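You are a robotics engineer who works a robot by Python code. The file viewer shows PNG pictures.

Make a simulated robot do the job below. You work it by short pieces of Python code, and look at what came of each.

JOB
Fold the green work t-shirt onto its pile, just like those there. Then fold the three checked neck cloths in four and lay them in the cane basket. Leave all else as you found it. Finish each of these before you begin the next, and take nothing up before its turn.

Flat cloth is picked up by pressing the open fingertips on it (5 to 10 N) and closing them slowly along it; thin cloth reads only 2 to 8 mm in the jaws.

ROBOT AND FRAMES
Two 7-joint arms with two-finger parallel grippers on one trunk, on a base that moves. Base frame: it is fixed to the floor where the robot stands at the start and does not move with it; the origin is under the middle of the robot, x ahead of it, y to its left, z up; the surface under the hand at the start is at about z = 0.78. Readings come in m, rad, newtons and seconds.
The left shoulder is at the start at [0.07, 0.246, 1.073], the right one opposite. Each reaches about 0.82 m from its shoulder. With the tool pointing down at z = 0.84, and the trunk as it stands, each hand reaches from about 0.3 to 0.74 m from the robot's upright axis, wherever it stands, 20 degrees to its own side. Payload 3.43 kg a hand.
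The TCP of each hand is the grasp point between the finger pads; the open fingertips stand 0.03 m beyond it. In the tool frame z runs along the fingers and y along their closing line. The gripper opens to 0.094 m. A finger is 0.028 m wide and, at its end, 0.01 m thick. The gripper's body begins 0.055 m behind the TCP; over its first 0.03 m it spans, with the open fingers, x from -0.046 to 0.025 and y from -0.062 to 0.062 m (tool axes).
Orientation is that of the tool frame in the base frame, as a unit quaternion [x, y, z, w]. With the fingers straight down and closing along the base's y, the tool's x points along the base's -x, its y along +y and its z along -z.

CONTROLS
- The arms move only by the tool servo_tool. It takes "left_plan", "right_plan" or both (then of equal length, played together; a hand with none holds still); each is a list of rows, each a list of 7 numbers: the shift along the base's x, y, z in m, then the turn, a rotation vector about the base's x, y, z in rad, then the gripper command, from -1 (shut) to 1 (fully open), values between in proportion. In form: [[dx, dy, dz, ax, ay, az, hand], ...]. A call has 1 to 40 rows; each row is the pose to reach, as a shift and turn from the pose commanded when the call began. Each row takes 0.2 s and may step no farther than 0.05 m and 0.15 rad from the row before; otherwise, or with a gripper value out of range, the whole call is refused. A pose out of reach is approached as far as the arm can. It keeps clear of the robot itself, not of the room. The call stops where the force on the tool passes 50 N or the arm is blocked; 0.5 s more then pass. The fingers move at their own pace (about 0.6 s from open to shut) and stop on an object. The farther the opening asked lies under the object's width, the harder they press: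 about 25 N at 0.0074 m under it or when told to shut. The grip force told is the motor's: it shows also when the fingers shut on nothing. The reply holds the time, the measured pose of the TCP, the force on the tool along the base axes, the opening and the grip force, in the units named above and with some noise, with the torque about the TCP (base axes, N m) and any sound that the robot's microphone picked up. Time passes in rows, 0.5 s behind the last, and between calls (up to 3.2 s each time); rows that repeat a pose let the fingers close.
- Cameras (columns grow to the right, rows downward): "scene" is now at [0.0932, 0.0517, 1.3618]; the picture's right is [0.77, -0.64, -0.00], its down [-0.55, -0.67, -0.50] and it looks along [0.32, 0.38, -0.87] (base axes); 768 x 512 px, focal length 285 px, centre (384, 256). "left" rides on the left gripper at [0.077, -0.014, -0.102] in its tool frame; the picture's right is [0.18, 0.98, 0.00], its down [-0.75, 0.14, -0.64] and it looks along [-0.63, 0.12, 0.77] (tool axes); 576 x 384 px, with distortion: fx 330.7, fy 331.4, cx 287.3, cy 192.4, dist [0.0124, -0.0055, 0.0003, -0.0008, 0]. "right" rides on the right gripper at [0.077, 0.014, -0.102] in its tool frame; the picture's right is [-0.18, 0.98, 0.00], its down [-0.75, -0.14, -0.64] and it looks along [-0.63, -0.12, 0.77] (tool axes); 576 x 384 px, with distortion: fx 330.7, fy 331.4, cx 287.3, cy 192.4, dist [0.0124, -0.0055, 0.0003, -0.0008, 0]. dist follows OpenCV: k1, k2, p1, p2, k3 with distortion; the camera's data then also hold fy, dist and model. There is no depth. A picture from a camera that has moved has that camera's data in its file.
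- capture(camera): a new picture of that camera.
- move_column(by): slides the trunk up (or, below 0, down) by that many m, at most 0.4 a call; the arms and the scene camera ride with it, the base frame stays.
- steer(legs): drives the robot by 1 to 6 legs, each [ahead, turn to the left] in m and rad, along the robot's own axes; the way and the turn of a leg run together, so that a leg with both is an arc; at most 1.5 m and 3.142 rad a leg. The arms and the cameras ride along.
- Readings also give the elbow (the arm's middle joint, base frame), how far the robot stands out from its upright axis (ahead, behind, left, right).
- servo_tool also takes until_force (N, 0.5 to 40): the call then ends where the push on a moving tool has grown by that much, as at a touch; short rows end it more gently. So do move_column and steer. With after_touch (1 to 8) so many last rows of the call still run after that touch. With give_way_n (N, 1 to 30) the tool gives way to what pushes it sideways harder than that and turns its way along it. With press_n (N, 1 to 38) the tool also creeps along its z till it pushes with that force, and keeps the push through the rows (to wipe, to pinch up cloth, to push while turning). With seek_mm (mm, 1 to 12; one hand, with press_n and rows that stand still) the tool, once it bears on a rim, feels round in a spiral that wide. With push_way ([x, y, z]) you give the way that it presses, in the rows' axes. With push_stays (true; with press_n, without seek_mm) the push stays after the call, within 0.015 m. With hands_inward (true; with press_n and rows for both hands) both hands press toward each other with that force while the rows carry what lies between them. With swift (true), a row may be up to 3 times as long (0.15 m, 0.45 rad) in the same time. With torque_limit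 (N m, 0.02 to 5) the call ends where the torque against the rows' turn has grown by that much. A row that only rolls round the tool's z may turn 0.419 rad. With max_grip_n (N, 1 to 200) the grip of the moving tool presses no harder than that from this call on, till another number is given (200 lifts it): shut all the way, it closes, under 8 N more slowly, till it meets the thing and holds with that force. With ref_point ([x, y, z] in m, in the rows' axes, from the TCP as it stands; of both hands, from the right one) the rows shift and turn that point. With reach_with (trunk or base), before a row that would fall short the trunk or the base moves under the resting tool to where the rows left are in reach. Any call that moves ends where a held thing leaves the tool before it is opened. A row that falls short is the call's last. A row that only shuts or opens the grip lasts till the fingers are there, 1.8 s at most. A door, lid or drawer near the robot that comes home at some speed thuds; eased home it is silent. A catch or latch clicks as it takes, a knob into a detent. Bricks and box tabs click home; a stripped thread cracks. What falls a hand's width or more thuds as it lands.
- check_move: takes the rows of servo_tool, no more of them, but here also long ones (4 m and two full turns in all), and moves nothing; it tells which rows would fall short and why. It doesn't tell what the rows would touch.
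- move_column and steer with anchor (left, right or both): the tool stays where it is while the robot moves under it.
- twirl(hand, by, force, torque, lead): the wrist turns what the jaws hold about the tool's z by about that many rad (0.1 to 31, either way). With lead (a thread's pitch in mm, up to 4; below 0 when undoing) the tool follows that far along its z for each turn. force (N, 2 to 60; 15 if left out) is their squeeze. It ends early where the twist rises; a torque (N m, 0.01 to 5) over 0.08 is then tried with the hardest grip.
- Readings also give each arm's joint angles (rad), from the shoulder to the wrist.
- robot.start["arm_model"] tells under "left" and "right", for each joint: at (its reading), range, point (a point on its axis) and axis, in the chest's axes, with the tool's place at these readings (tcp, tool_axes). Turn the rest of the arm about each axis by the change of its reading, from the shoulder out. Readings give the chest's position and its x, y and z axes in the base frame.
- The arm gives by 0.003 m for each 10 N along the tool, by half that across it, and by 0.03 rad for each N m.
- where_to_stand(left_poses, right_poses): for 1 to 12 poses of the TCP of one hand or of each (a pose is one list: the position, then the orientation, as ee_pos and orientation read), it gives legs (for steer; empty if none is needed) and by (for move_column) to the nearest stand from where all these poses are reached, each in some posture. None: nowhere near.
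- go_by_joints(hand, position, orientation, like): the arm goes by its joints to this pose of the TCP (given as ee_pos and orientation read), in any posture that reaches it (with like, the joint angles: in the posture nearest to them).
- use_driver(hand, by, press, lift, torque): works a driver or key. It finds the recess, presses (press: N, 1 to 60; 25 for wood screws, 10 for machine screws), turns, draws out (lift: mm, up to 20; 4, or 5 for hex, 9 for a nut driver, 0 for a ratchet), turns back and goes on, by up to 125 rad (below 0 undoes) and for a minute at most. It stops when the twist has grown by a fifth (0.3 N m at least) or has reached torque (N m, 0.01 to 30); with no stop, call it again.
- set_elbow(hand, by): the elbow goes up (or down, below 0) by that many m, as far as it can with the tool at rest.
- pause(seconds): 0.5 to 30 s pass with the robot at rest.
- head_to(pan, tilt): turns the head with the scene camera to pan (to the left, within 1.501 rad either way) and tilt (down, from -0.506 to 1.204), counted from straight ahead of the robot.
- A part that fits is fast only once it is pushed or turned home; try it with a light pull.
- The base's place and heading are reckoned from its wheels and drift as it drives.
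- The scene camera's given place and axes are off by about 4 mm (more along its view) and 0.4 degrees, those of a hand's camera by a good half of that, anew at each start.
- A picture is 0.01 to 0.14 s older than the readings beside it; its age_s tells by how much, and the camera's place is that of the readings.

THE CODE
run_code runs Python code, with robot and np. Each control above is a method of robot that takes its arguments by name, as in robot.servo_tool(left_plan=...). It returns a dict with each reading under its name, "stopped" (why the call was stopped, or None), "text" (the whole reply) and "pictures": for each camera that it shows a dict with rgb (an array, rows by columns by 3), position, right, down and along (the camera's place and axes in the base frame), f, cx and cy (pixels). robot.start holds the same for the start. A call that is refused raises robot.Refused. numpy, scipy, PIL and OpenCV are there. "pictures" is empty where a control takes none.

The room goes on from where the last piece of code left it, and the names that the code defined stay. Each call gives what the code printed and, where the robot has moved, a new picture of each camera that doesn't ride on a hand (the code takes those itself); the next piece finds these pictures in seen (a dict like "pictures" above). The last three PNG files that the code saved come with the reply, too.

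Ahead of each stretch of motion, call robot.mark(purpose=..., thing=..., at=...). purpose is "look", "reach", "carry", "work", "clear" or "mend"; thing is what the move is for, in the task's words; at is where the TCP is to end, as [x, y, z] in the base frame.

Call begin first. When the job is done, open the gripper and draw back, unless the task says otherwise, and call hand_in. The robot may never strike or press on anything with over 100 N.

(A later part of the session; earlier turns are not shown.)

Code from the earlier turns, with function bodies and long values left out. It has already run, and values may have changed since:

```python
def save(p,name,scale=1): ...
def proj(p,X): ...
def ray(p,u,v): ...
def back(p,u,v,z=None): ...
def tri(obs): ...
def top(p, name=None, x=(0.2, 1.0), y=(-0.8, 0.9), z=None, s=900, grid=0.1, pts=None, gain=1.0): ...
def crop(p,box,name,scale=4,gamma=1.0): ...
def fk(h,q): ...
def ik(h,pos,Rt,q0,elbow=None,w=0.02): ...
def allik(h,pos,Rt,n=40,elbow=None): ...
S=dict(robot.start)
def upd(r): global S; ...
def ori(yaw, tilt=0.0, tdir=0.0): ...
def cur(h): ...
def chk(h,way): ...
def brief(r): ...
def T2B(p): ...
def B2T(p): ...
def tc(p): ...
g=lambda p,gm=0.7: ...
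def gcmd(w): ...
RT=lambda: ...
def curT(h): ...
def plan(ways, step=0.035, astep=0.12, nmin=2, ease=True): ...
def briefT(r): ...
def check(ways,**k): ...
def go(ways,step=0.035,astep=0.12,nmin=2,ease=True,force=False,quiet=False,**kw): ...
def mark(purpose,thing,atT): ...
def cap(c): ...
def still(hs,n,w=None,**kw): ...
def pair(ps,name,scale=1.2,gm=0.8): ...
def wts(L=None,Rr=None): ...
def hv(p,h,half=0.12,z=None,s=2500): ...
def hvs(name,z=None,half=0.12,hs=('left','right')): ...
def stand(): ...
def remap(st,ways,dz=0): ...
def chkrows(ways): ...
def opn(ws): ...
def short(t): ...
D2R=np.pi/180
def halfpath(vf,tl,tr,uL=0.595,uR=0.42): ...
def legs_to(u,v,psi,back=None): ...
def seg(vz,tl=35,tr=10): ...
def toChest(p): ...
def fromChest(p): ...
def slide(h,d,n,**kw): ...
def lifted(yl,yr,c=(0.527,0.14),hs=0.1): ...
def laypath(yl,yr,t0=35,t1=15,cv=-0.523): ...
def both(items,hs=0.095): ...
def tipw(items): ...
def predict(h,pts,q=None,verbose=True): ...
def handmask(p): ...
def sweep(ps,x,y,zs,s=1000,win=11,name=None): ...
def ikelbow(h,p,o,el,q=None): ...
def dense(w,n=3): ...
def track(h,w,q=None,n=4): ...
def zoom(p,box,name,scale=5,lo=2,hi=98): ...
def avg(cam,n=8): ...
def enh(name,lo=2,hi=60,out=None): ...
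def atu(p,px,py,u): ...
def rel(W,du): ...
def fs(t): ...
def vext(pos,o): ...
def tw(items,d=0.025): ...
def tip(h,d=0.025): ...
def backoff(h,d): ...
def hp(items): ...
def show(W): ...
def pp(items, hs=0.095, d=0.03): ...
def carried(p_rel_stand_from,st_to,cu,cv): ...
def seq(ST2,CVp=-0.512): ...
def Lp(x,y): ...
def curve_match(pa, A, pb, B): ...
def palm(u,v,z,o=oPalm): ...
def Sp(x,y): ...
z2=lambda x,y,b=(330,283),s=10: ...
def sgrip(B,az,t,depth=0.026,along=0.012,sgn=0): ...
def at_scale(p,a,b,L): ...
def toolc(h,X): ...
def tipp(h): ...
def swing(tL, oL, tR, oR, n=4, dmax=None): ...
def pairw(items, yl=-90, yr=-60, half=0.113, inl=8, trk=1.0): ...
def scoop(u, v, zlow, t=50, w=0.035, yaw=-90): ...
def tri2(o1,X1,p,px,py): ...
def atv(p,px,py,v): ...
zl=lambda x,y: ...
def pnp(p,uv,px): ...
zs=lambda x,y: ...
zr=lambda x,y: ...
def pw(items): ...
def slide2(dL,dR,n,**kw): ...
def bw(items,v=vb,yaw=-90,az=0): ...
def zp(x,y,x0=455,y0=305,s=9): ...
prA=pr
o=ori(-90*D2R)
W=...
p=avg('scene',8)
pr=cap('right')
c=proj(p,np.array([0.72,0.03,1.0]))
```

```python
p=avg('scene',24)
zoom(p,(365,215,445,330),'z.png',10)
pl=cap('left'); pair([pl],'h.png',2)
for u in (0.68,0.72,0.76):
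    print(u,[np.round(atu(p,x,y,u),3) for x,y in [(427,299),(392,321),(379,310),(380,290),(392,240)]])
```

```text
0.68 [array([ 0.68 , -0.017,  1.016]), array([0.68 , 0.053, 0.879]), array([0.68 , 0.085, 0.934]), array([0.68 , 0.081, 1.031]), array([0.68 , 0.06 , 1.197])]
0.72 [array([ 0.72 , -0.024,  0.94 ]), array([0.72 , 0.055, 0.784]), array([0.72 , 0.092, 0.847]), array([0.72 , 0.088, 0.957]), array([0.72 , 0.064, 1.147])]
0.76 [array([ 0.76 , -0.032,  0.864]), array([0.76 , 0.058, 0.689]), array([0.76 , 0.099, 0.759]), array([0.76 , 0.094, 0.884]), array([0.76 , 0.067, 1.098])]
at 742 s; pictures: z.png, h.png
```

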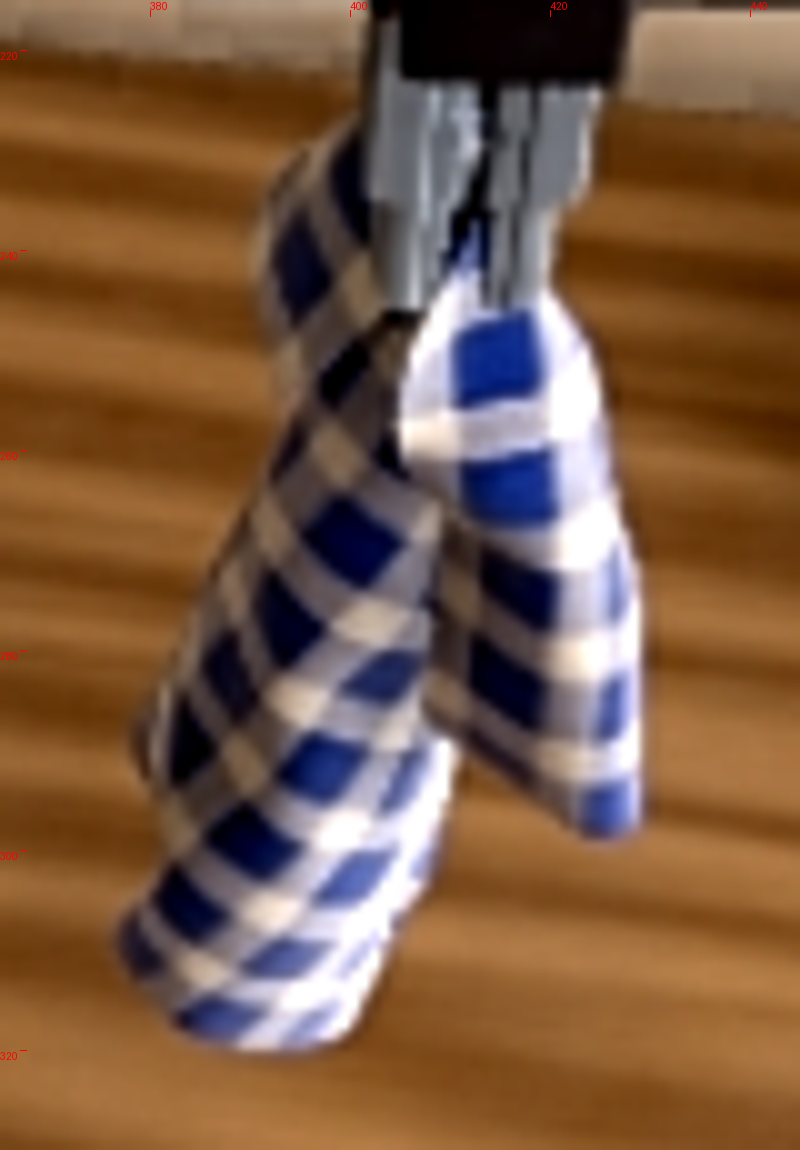

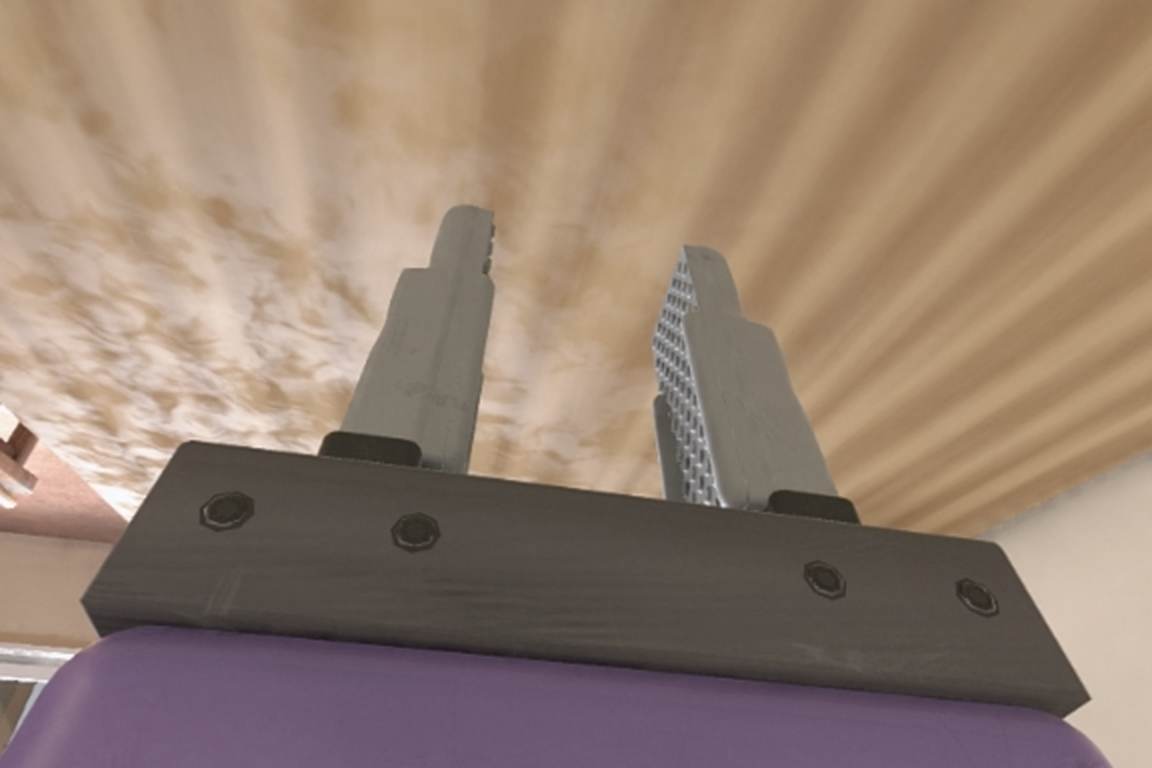

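```python
mark('reach','blue neck cloth',(0.70,0.08,1.03))
oL=ori(-90*D2R,72*D2R,-90*D2R)
W={'left':tw([(np.array([0.69,0.185,1.03]),oL,0.03)],0.03)}
print(check(W)); print(track('left',[curT('left')]+[(a,b) for a,b,c in W['left']]))
r=go(W,step=0.035)
pl=cap('left')
from PIL import Image
Image.fromarray(np.ascontiguousarray(pl['rgb'][::-1,::-1])).resize((1152,768),Image.LANCZOS).save('h.png')
```

```text
10 rows: every row is in reach
[0.69 0.21 1.04] [ 1.19  1.43  1.52  1.99 -0.07 -1.03 -1.52] 0.0 el [0.42 0.55 1.23]
[ 1.188  1.426  1.515  1.987 -0.071 -1.035 -1.522]
t 744.7 stopped None
  left [0.69, 0.2138, 1.0393] yaw -90 z [-0.0, -0.95, -0.31] F [-2.9, -2.0, 0.7] w 0.0311 gf 0.0 q [1.25, 1.42, 1.45, 1.98, -0.06, -1.03, -1.53] el [0.42, 0.55, 1.22]
  right [0.7206, 0.0305, 1.1898] yaw -175 z [-0.0, -0.01, -1.0] F [0.2, -0.2, -0.5] w 0.0063 gf 13.2 q [2.22, 0.25, 1.22, 1.63, 1.68, 1.69, 0.59] el [0.58, -0.27, 1.41]
  base [0.277, 0.027] -0.021 chestz 1.2554 out [0.55, 0.27, 0.6, 0.36]
  > left joints allow a turn about the tool's z of: [1.571, -4.538]
at 745 s; pictures: scene, h.png
```

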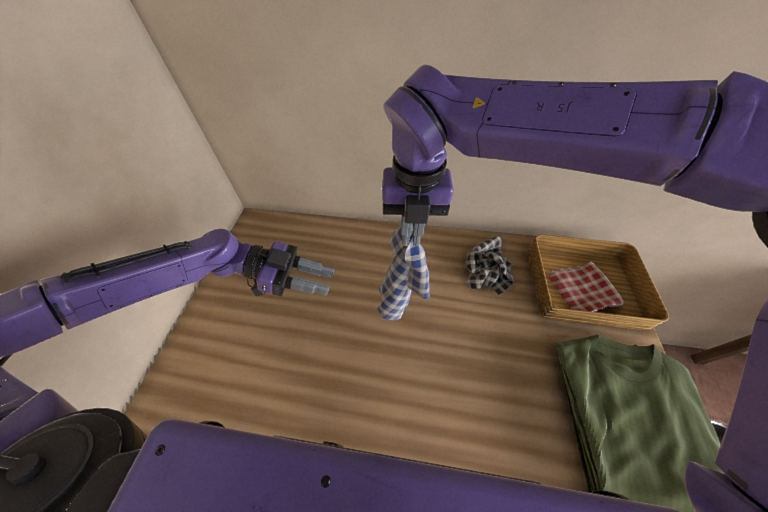

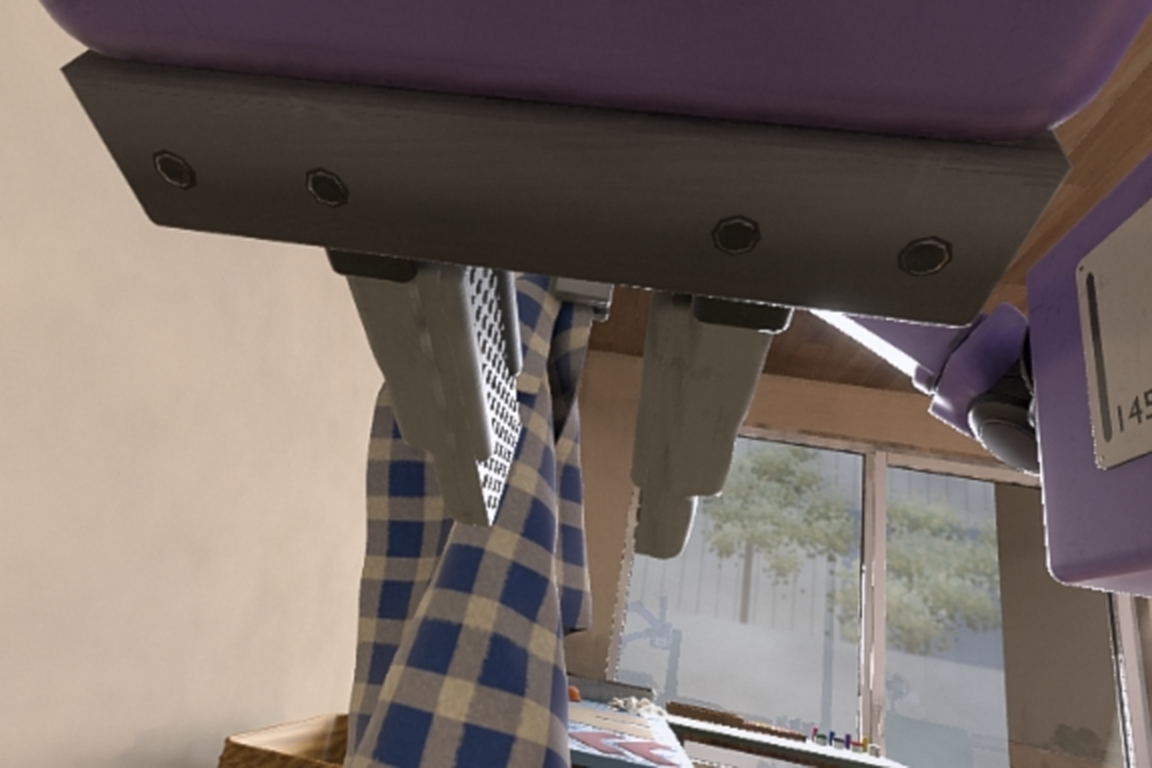

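```python
W={'left':tw([(np.array([0.71,0.185,0.965]),oL,0.03)],0.03),'right':[(np.array([0.72,0.03,1.27]),ori(-175*D2R),None)]}
print(check(W))
r=go(W,step=0.02)
pl=cap('left')
def flip(pl,name='h.png',g=0.7):
    a=(255*(np.asarray(pl['rgb'],float)/255)**g).astype(np.uint8)
    Image.fromarray(np.ascontiguousarray(a[::-1,::-1])).resize((1152,768),Image.LANCZOS).save(name)
def fp(x,y): return (575-(x/2-0.25),383-(y/2-0.25))
flip(pl)
p=avg('scene',16)
zoom(p,(360,170,450,320),'z.png',8)
```

```text
5 rows: every row is in reach
t 746.6 stopped None
  left [0.7099, 0.2134, 0.9745] yaw -90 z [-0.0, -0.95, -0.31] F [-2.6, -2.3, 1.6] w 0.0311 gf 0.1 q [1.08, 1.27, 1.49, 1.78, -0.02, -1.04, -1.68] el [0.46, 0.54, 1.2]
  right [0.7204, 0.0302, 1.2701] yaw -175 z [0.0, 0.0, -1.0] F [0.2, 0.4, -0.9] w 0.0063 gf 13.2 q [2.33, 0.23, 1.26, 1.51, 1.72, 1.87, 0.45] el [0.56, -0.26, 1.44]
  base [0.277, 0.027] -0.021 chestz 1.2564 out [0.55, 0.27, 0.58, 0.36]
  > left joints allow a turn about the tool's z of: [1.396, -5.236]
  > right joints allow a turn about the tool's z of: [2.618, -3.316]
at 747 s; pictures: scene, h.png, z.png
```

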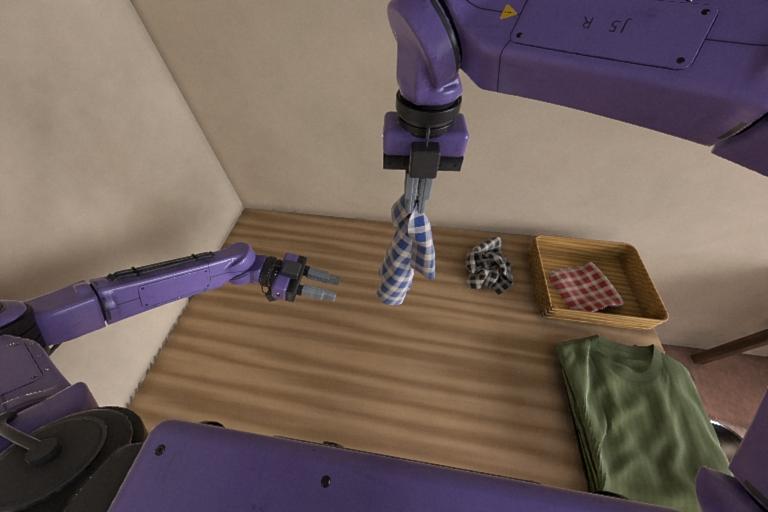

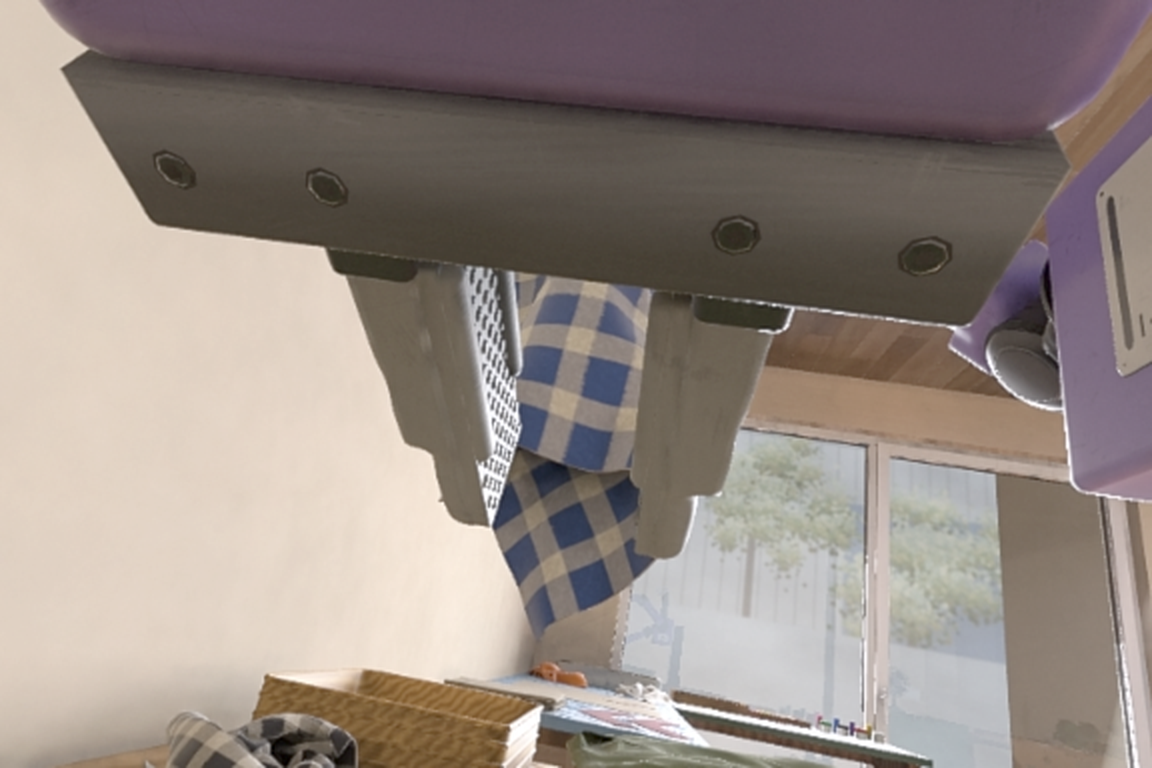

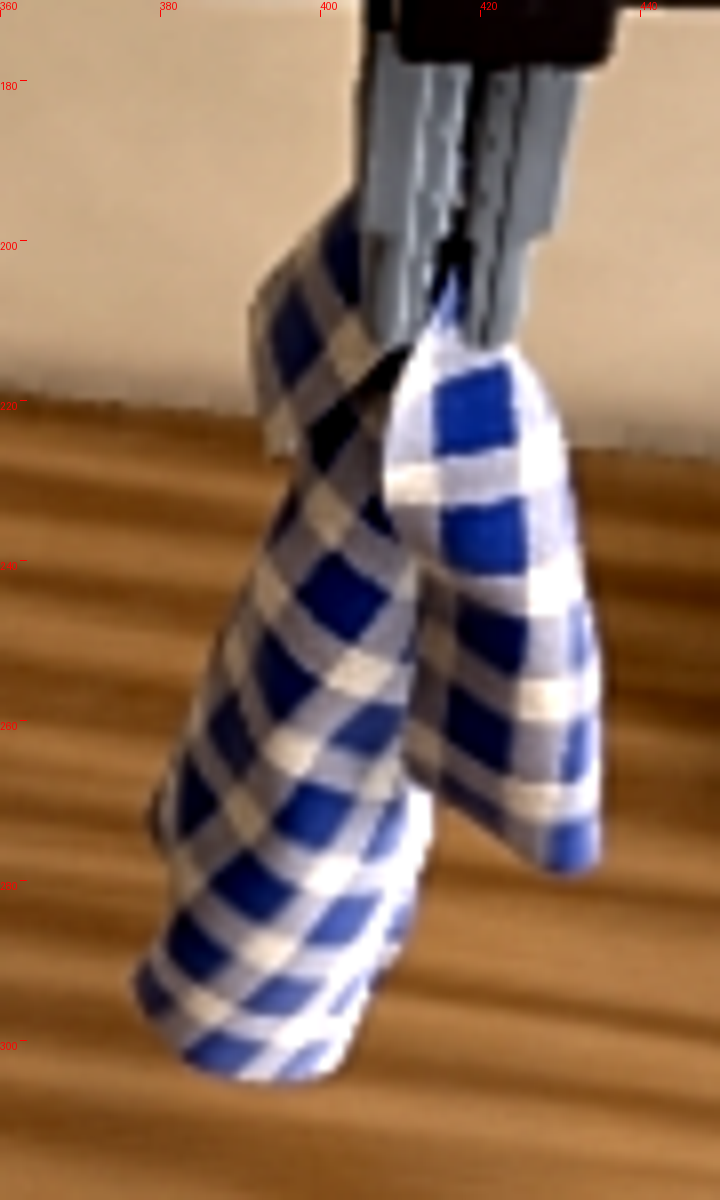

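```python
for v in (0.01,0.04,0.07):
    print(v,[np.round(atv(pl,*fp(x,y),v),3) for x,y in [(538,638),(495,525),(655,560),(530,580),(562,598),(617,568)]])
oL2=ori(-90*D2R,95*D2R,-90*D2R)
W={'left':tw([(np.array([0.715,0.16,0.985]),oL2,0.03)],0.03),'right':[(np.array([0.72,0.03,1.32]),ori(-88*D2R),None)]}
print(check(W)); print(track('left',[curT('left')]+[(a,b) for a,b,c in W['left']])); print(track('right',[curT('right')]+[(a,b) for a,b,c in W['right']]))
```

```text
0.01 [array([0.731, 0.01 , 0.933]), array([0.762, 0.01 , 0.98 ]), array([0.683, 0.01 , 0.976]), array([0.74 , 0.01 , 0.957]), array([0.723, 0.01 , 0.952]), array([0.7 , 0.01, 0.97])]
0.04 [array([0.728, 0.04 , 0.933]), array([0.756, 0.04 , 0.975]), array([0.684, 0.04 , 0.972]), array([0.736, 0.04 , 0.955]), array([0.721, 0.04 , 0.95 ]), array([0.7  , 0.04 , 0.966])]
0.07 [array([0.725, 0.07 , 0.933]), array([0.75 , 0.07 , 0.971]), array([0.685, 0.07 , 0.968]), array([0.732, 0.07 , 0.953]), array([0.718, 0.07 , 0.948]), array([0.699, 0.07 , 0.963])]
15 rows: every row is in reach
[0.72 0.19 0.98] [ 0.87  1.12  1.6   1.61  0.45 -1.32 -1.91] 0.0 el [0.48 0.52 1.16]
[ 0.872  1.116  1.6    1.609  0.445 -1.317 -1.909]
[0.72 0.03 1.32] [ 2.38  0.19  1.3   1.37  1.67  2.04 -1.21] 0.0 el [ 0.55 -0.25  1.46]
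[ 2.38   0.195  1.3    1.375  1.675  2.041 -1.207]
at 747 s; pictures: scene
```

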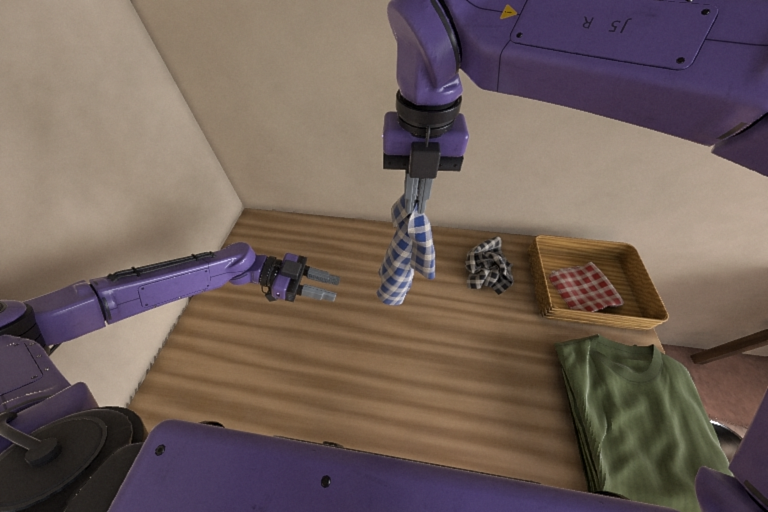

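```python
W={'left':tw([(np.array([0.735,0.13,0.985]),oL2,0.032)],0.03),'right':[(np.array([0.72,0.03,1.31]),ori(-88*D2R),None)]}
r=go(W,step=0.02,astep=0.10)
pl1=cap('left'); flip(pl1)
p=avg('scene',12)
zoom(p,(340,150,460,310),'z.png',7)
```

```text
t 750.7 stopped None
  left [0.7354, 0.1598, 0.9822] yaw 90 z [0.0, -1.0, 0.09] F [-3.2, -2.7, 1.0] w 0.0311 gf 0.0 q [0.9, 1.02, 1.6, 1.56, 0.43, -1.26, -1.91] el [0.5, 0.5, 1.14]
  right [0.7194, 0.0298, 1.3101] yaw -88 z [-0.0, -0.0, -1.0] F [-0.1, 0.2, -0.7] w 0.0063 gf 13.1 q [2.36, 0.21, 1.31, 1.41, 1.66, 2.02, -1.17] el [0.55, -0.26, 1.45]
  base [0.277, 0.027] -0.021 chestz 1.2564 out [0.5, 0.27, 0.54, 0.35]
  > left joints allow a turn about the tool's z of: [1.571, -5.236]
  > right joints allow a turn about the tool's z of: [4.189, -1.745]
at 751 s; pictures: scene, h.png, z.png
```

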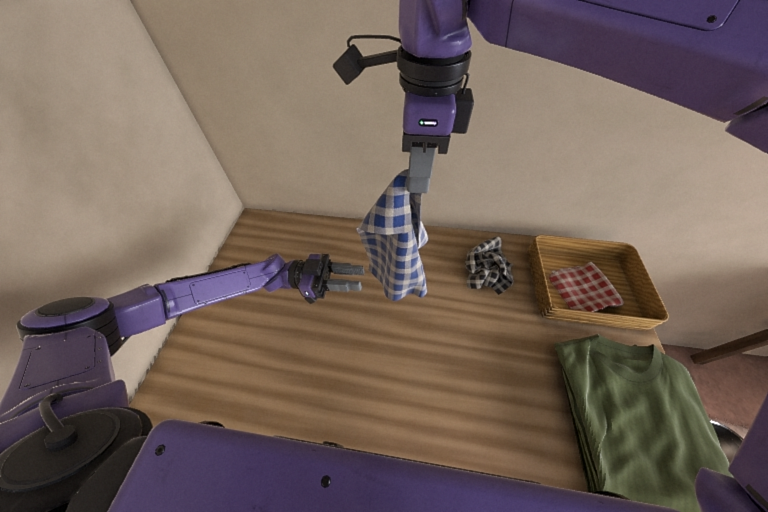

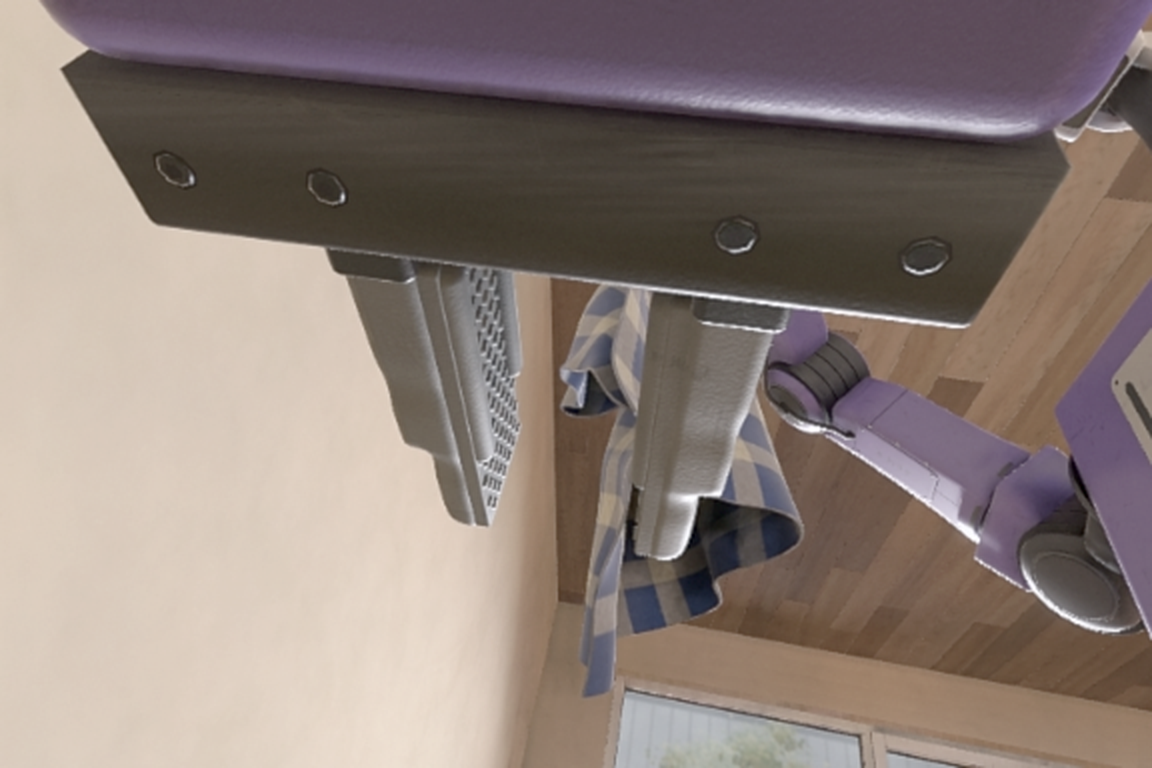

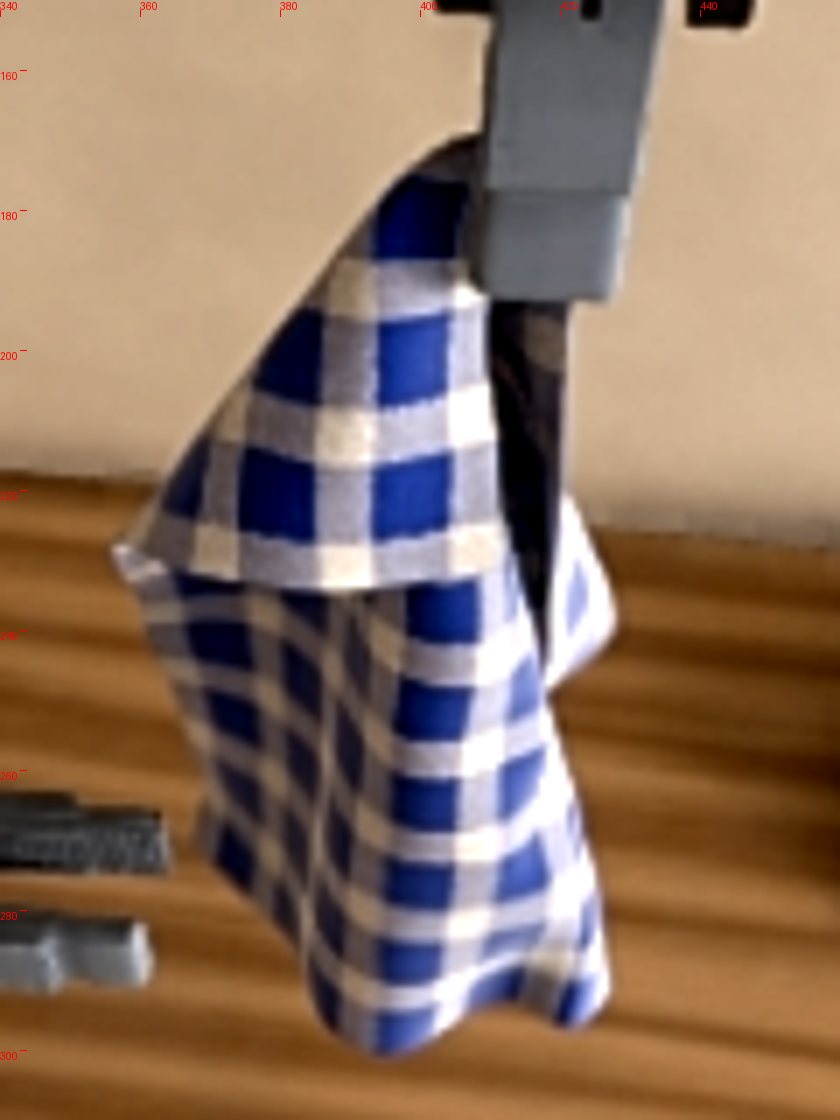

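```python
zz=lambda x,y:zp(x,y,340,150,7)
a=zz(197,845)
for u in (0.69,0.70,0.71,0.72,0.73,0.74,0.75):
    X=atu(p,*a,u); c=proj(pl1,X); print(np.round(X,3),(575-c[0])*2,(383-c[1])*2)
print('tube bottom',tri([(p,*zz(385,1055)),(pl1,*fp(800,535))]))
print('2nd',tri([(p,*zz(580,1025)),(pl1,*fp(718,605))]))
for u in (0.70,0.72,0.74): print(np.round(atu(p,*zz(115,550),u),3),np.round(atu(p,*zz(500,570),u),3))
for v in (0.03,0.05,0.07): print('dark',np.round(atv(pl1,*fp(587,695),v),3))
crop(pl1,(160,20,320,260),'c.png',4,0.7)
```

```text
[0.69  0.106 1.086] 753.7227637138351 319.7701156905066
[0.7   0.108 1.07 ] 724.9311947378343 340.24792052935464
[0.71  0.111 1.054] 693.0265993141835 362.9456422803893
[0.72  0.113 1.038] 657.4673419817685 388.25099099302776
[0.73  0.116 1.023] 617.5749179496695 416.6499422066608
[0.74  0.118 1.007] 572.4868745772009 448.76052825694154
[0.75  0.12  0.991] 521.089077676709 485.38136483414837
tube bottom (array([0.66 , 0.049, 1.038]), [0.0023846094566223404, 0.00238460945662238])
2nd (array([ 0.68 , -0.005,  1.034]), [0.002952203749721735, 0.0029522037497216594])
[0.7   0.122 1.195] [0.7   0.032 1.201]
[0.72  0.128 1.171] [0.72  0.032 1.178]
[0.74  0.133 1.148] [0.74  0.032 1.155]
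dark [0.729 0.03  0.977]
dark [0.728 0.05  0.97 ]
dark [0.727 0.07  0.963]
at 751 s; pictures: c.png
```

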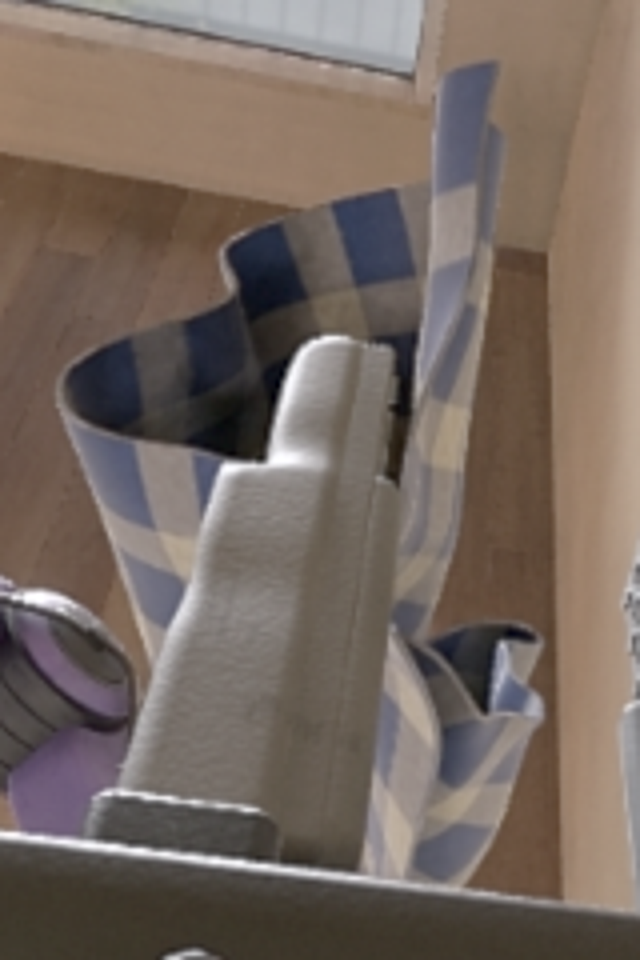

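```python
oL=ori(-100*D2R,78*D2R,-100*D2R)
W={'left':tw([(np.array([0.728,0.16,1.02]),ori(-95*D2R,86*D2R,-95*D2R),0.034),(np.array([0.722,0.165,1.068]),oL,0.034)],0.03)}
print(check(W)); print(track('left',[curT('left')]+[(a,b) for a,b,c in W['left']]))
mark('reach','blue neck cloth',(0.715,0.12,1.06))
r=go(W,step=0.025)
pl2=cap('left'); flip(pl2)
p=avg('scene',12)
zoom(p,(320,190,440,310),'z.png',8)
```

```text
5 rows: every row is in reach
[0.73 0.19 1.02] [ 1.07  1.15  1.56  1.67  0.25 -1.28 -1.68] 0.0 el [0.48 0.52 1.19]
[0.73 0.19 1.07] [ 1.24  1.22  1.56  1.76  0.09 -1.32 -1.42] 0.0 el [0.48 0.53 1.21]
[ 1.241  1.218  1.564  1.763  0.095 -1.316 -1.421]
t 754.2 stopped None
  left [0.7263, 0.1941, 1.0739] yaw -99 z [-0.17, -0.96, -0.21] F [-3.2, -2.3, 1.0] w 0.034 gf 0.0 q [1.26, 1.22, 1.54, 1.77, 0.1, -1.31, -1.44] el [0.48, 0.53, 1.21]
  right [0.7196, 0.0297, 1.31] yaw -88 z [-0.0, -0.0, -1.0] F [0.2, 0.1, -0.5] w 0.0063 gf 13.3 q [2.35, 0.21, 1.31, 1.41, 1.66, 2.02, -1.17] el [0.55, -0.26, 1.45]
  base [0.277, 0.027] -0.021 chestz 1.2564 out [0.52, 0.27, 0.57, 0.35]
  > left joints allow a turn about the tool's z of: [1.745, -5.061]
at 754 s; pictures: scene, h.png, z.png
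```

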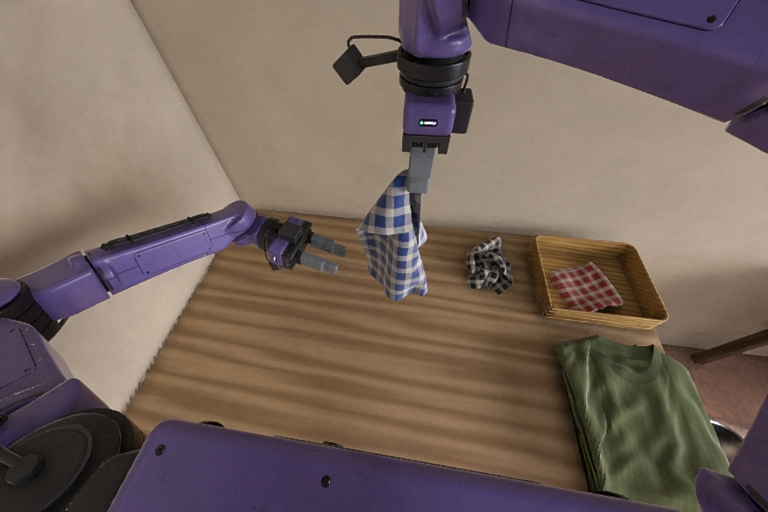

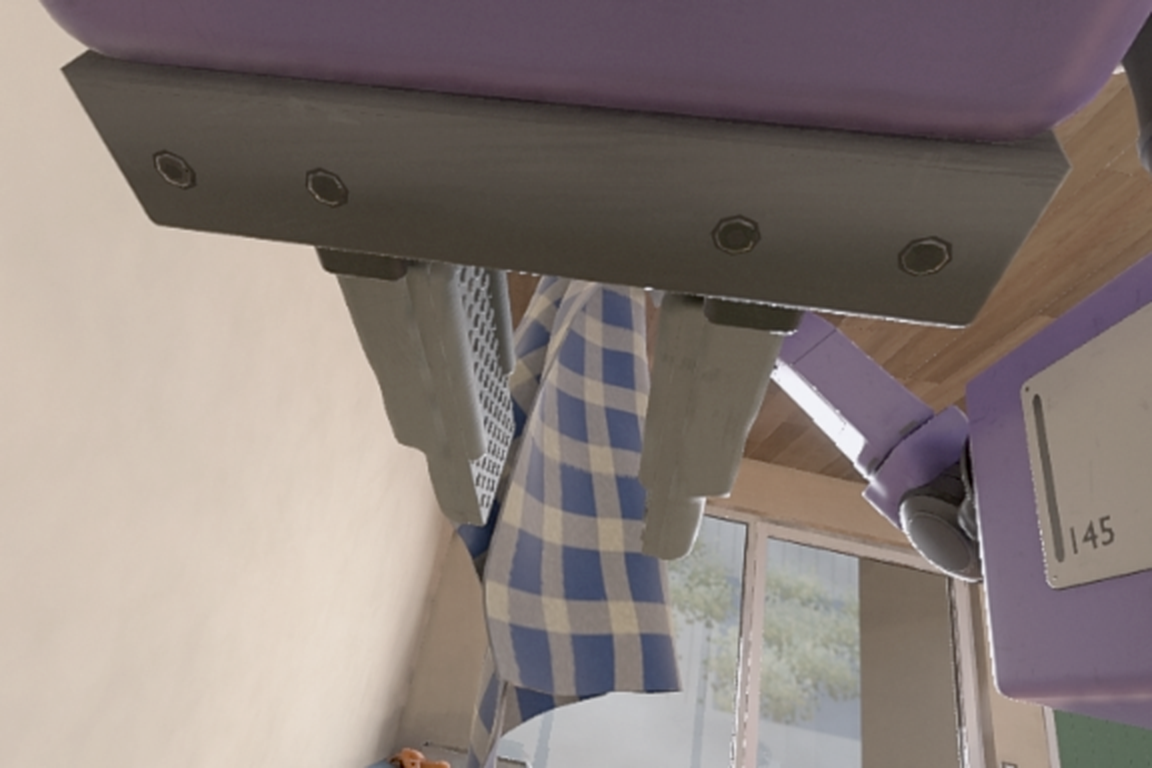

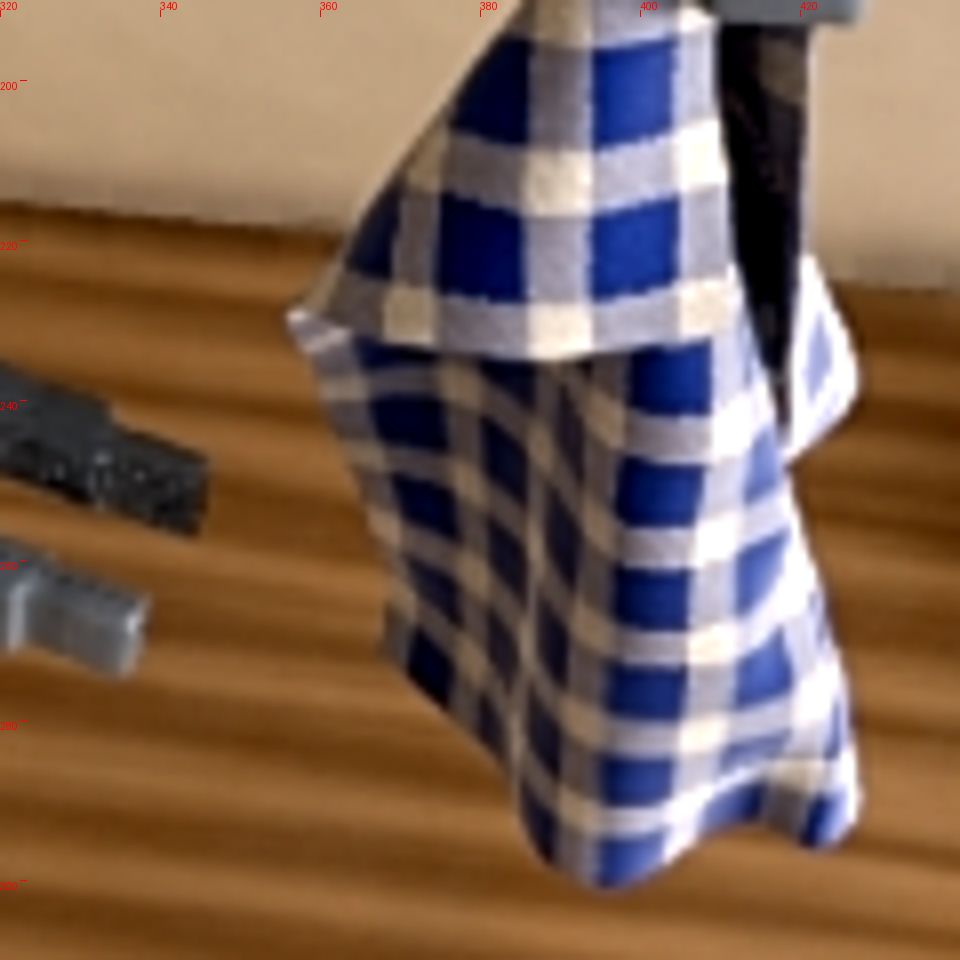

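```python
zz=lambda x,y:zp(x,y,320,190,8)
B,e=tri([(p,*zz(383,652)),(pl2,*fp(499,680))]); print(B,e,toolc('left',B))
for a,b in [((402,605),(494,600)),((450,708),(554,697)),((480,738),(578,697)),((520,790),(612,693)),((378,545),(505,512)),((355,455),(545,400))]:
    X,e=tri([(p,*zz(*a)),(pl2,*fp(*b))]); print(X,np.round(e,4),toolc('left',X))
print(tri([(pl1,*fp(587,695)),(pl2,*fp(478,765))]))
crop(pl2,(260,0,380,170),'c.png',6,0.7)
```

```text
[0.727 0.115 1.027] [0.0016811065898608485, 0.0016811065898611284] [0.03  0.014 0.086]
[0.732 0.11  1.047] [0.003 0.003] [0.01  0.02  0.086]
[0.71  0.095 1.027] [0.001 0.001] [0.025 0.001 0.108]
[0.702 0.085 1.029] [0.001 0.001] [ 0.021 -0.006  0.118]
[0.688 0.072 1.032] [0.003 0.003] [ 0.015 -0.017  0.132]
[0.734 0.116 1.07 ] [0.004 0.004] [-0.012  0.021  0.074]
[0.732 0.12  1.108] [0.002 0.002] [-0.049  0.018  0.064]
(array([ 0.729, -0.031,  0.999]), [0.0018242234365794723, 0.0018242234365794])
at 754 s; pictures: c.png
```

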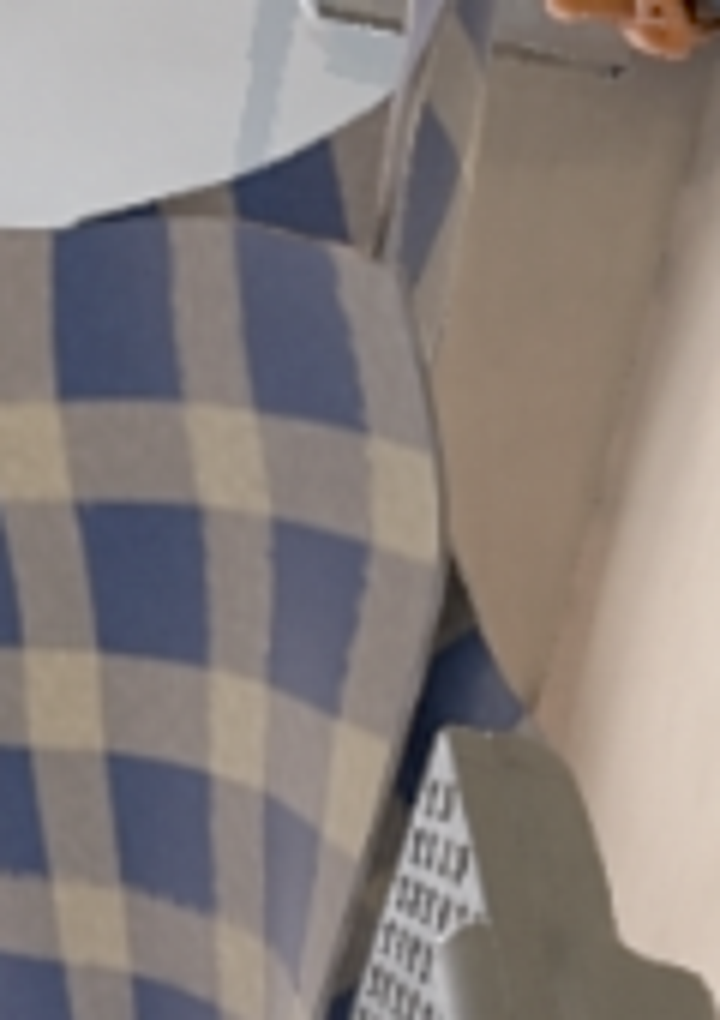

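```python
B=np.array([0.728,0.114,1.027])
pg,og,d,e=sgrip(B+np.array([-0.002,0,0]),-110,80,depth=0.023,along=0.012)
W={'left':[(pg-0.04*d,og,0.034),(pg,og,0.034)]}
print(check(W)); print(track('left',[curT('left')]+[(a,b) for a,b,c in W['left']]))
r=go(W,step=0.014)
pl3=cap('left'); flip(pl3)
p=avg('scene',12)
zoom(p,(330,220,420,310),'z.png',10)
print(toolc('left',B))
```

```text
5 rows: every row is in reach
[0.74 0.16 1.05] [ 1.23  0.98  1.53  1.54  0.16 -1.49 -1.43] 0.0 el [0.53 0.49 1.19]
[0.73 0.12 1.04] [ 1.22  0.94  1.52  1.61  0.1  -1.36 -1.47] 0.0 el [0.54 0.48 1.19]
[ 1.218  0.938  1.519  1.609  0.103 -1.361 -1.466]
t 756.5 stopped None
  left [0.7278, 0.1182, 1.0398] yaw -111 z [-0.34, -0.93, -0.17] F [-3.4, -0.8, 1.3] w 0.034 gf 0.1 q [1.2, 0.93, 1.54, 1.61, 0.09, -1.36, -1.46] el [0.54, 0.48, 1.18]
  right [0.7197, 0.0296, 1.31] yaw -88 z [-0.0, -0.0, -1.0] F [0.1, -0.1, -0.6] w 0.0063 gf 13.4 q [2.35, 0.21, 1.31, 1.41, 1.66, 2.02, -1.17] el [0.55, -0.26, 1.45]
  base [0.277, 0.027] -0.021 chestz 1.2565 out [0.56, 0.27, 0.53, 0.35]
  > left joints allow a turn about the tool's z of: [2.094, -5.061]
[0.012 0.002 0.006]
at 757 s; pictures: scene, h.png, z.png
```

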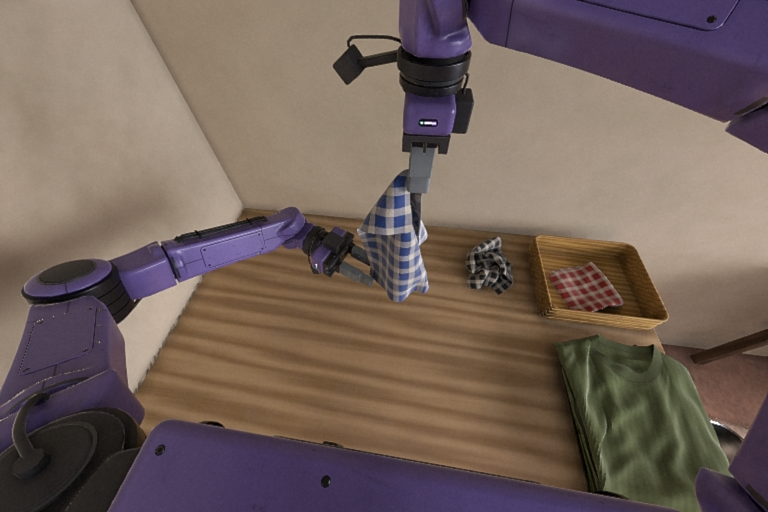

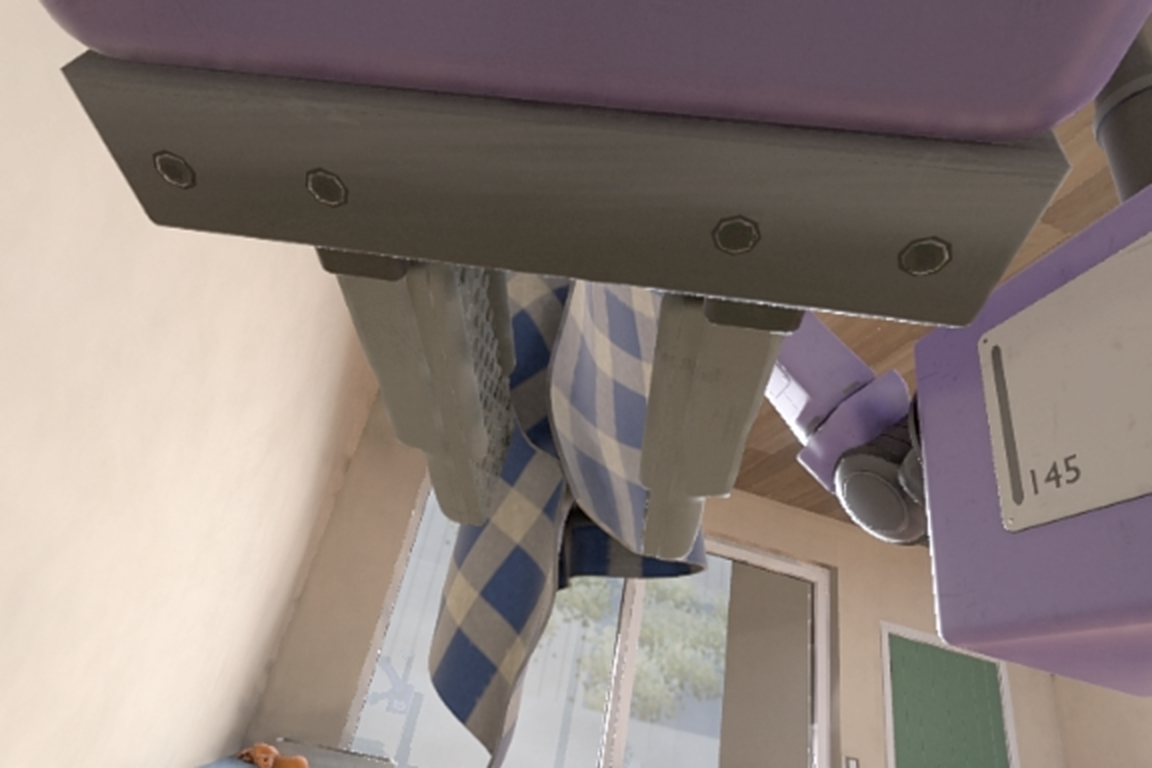

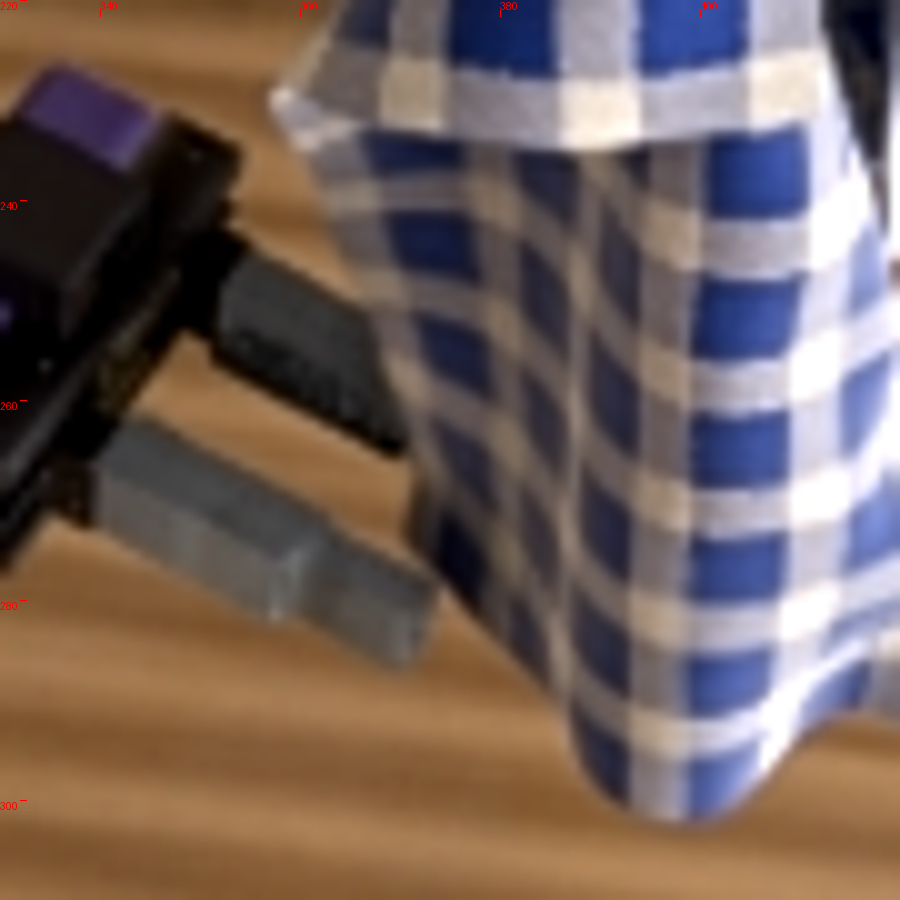

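```python
zz=lambda x,y:zp(x,y,330,220,10)
crop(pl3,(230,70,370,250),'c.png',6,0.7)
for b in [(578,503),(585,515),(570,490)]:
    X,e_=tri([(p,*zz(405,530)),(pl3,*fp(*b))]); print(X,np.round(e_,4),toolc('left',X))
pp,oo=curT('left')
for nm,xyz in [('near tip low',(0.014,-0.017,0.03)),('near tip up',(-0.014,-0.017,0.03)),('far tip low',(0.014,0.017,0.03)),('c',(0.012,0.0,0.007)),('c2',(0.012,0.0,0.018))]:
    X=pp+oo.apply(xyz); a=proj(p,X); c=proj(pl3,X); print(nm,(a[0]+.5-330)*10,(a[1]+.5-220)*10,(575-c[0])*2,(383-c[1])*2)
```

```text
[0.722 0.109 1.026] [0.001 0.001] [ 0.012 -0.003  0.013]
[0.721 0.109 1.024] [0.002 0.002] [ 0.013 -0.003  0.013]
[0.723 0.109 1.027] [0.001 0.001] [ 0.011 -0.002  0.013]
near tip low 440.31308378940423 627.2717601181836 639.3084649602542 559.4318979949209
near tip up 456.5650938128516 568.4204058957397 653.6856541445849 451.4995091935728
far tip low 514.722400920333 507.9357731612316 485.32148632704104 532.3918843225545
c 386.7462032342763 511.9691810804426 561.3618329414787 481.91333130469394
c2 430.8802259116419 536.121859638298 562.2112143170443 510.2155301708377
at 757 s; pictures: c.png
```

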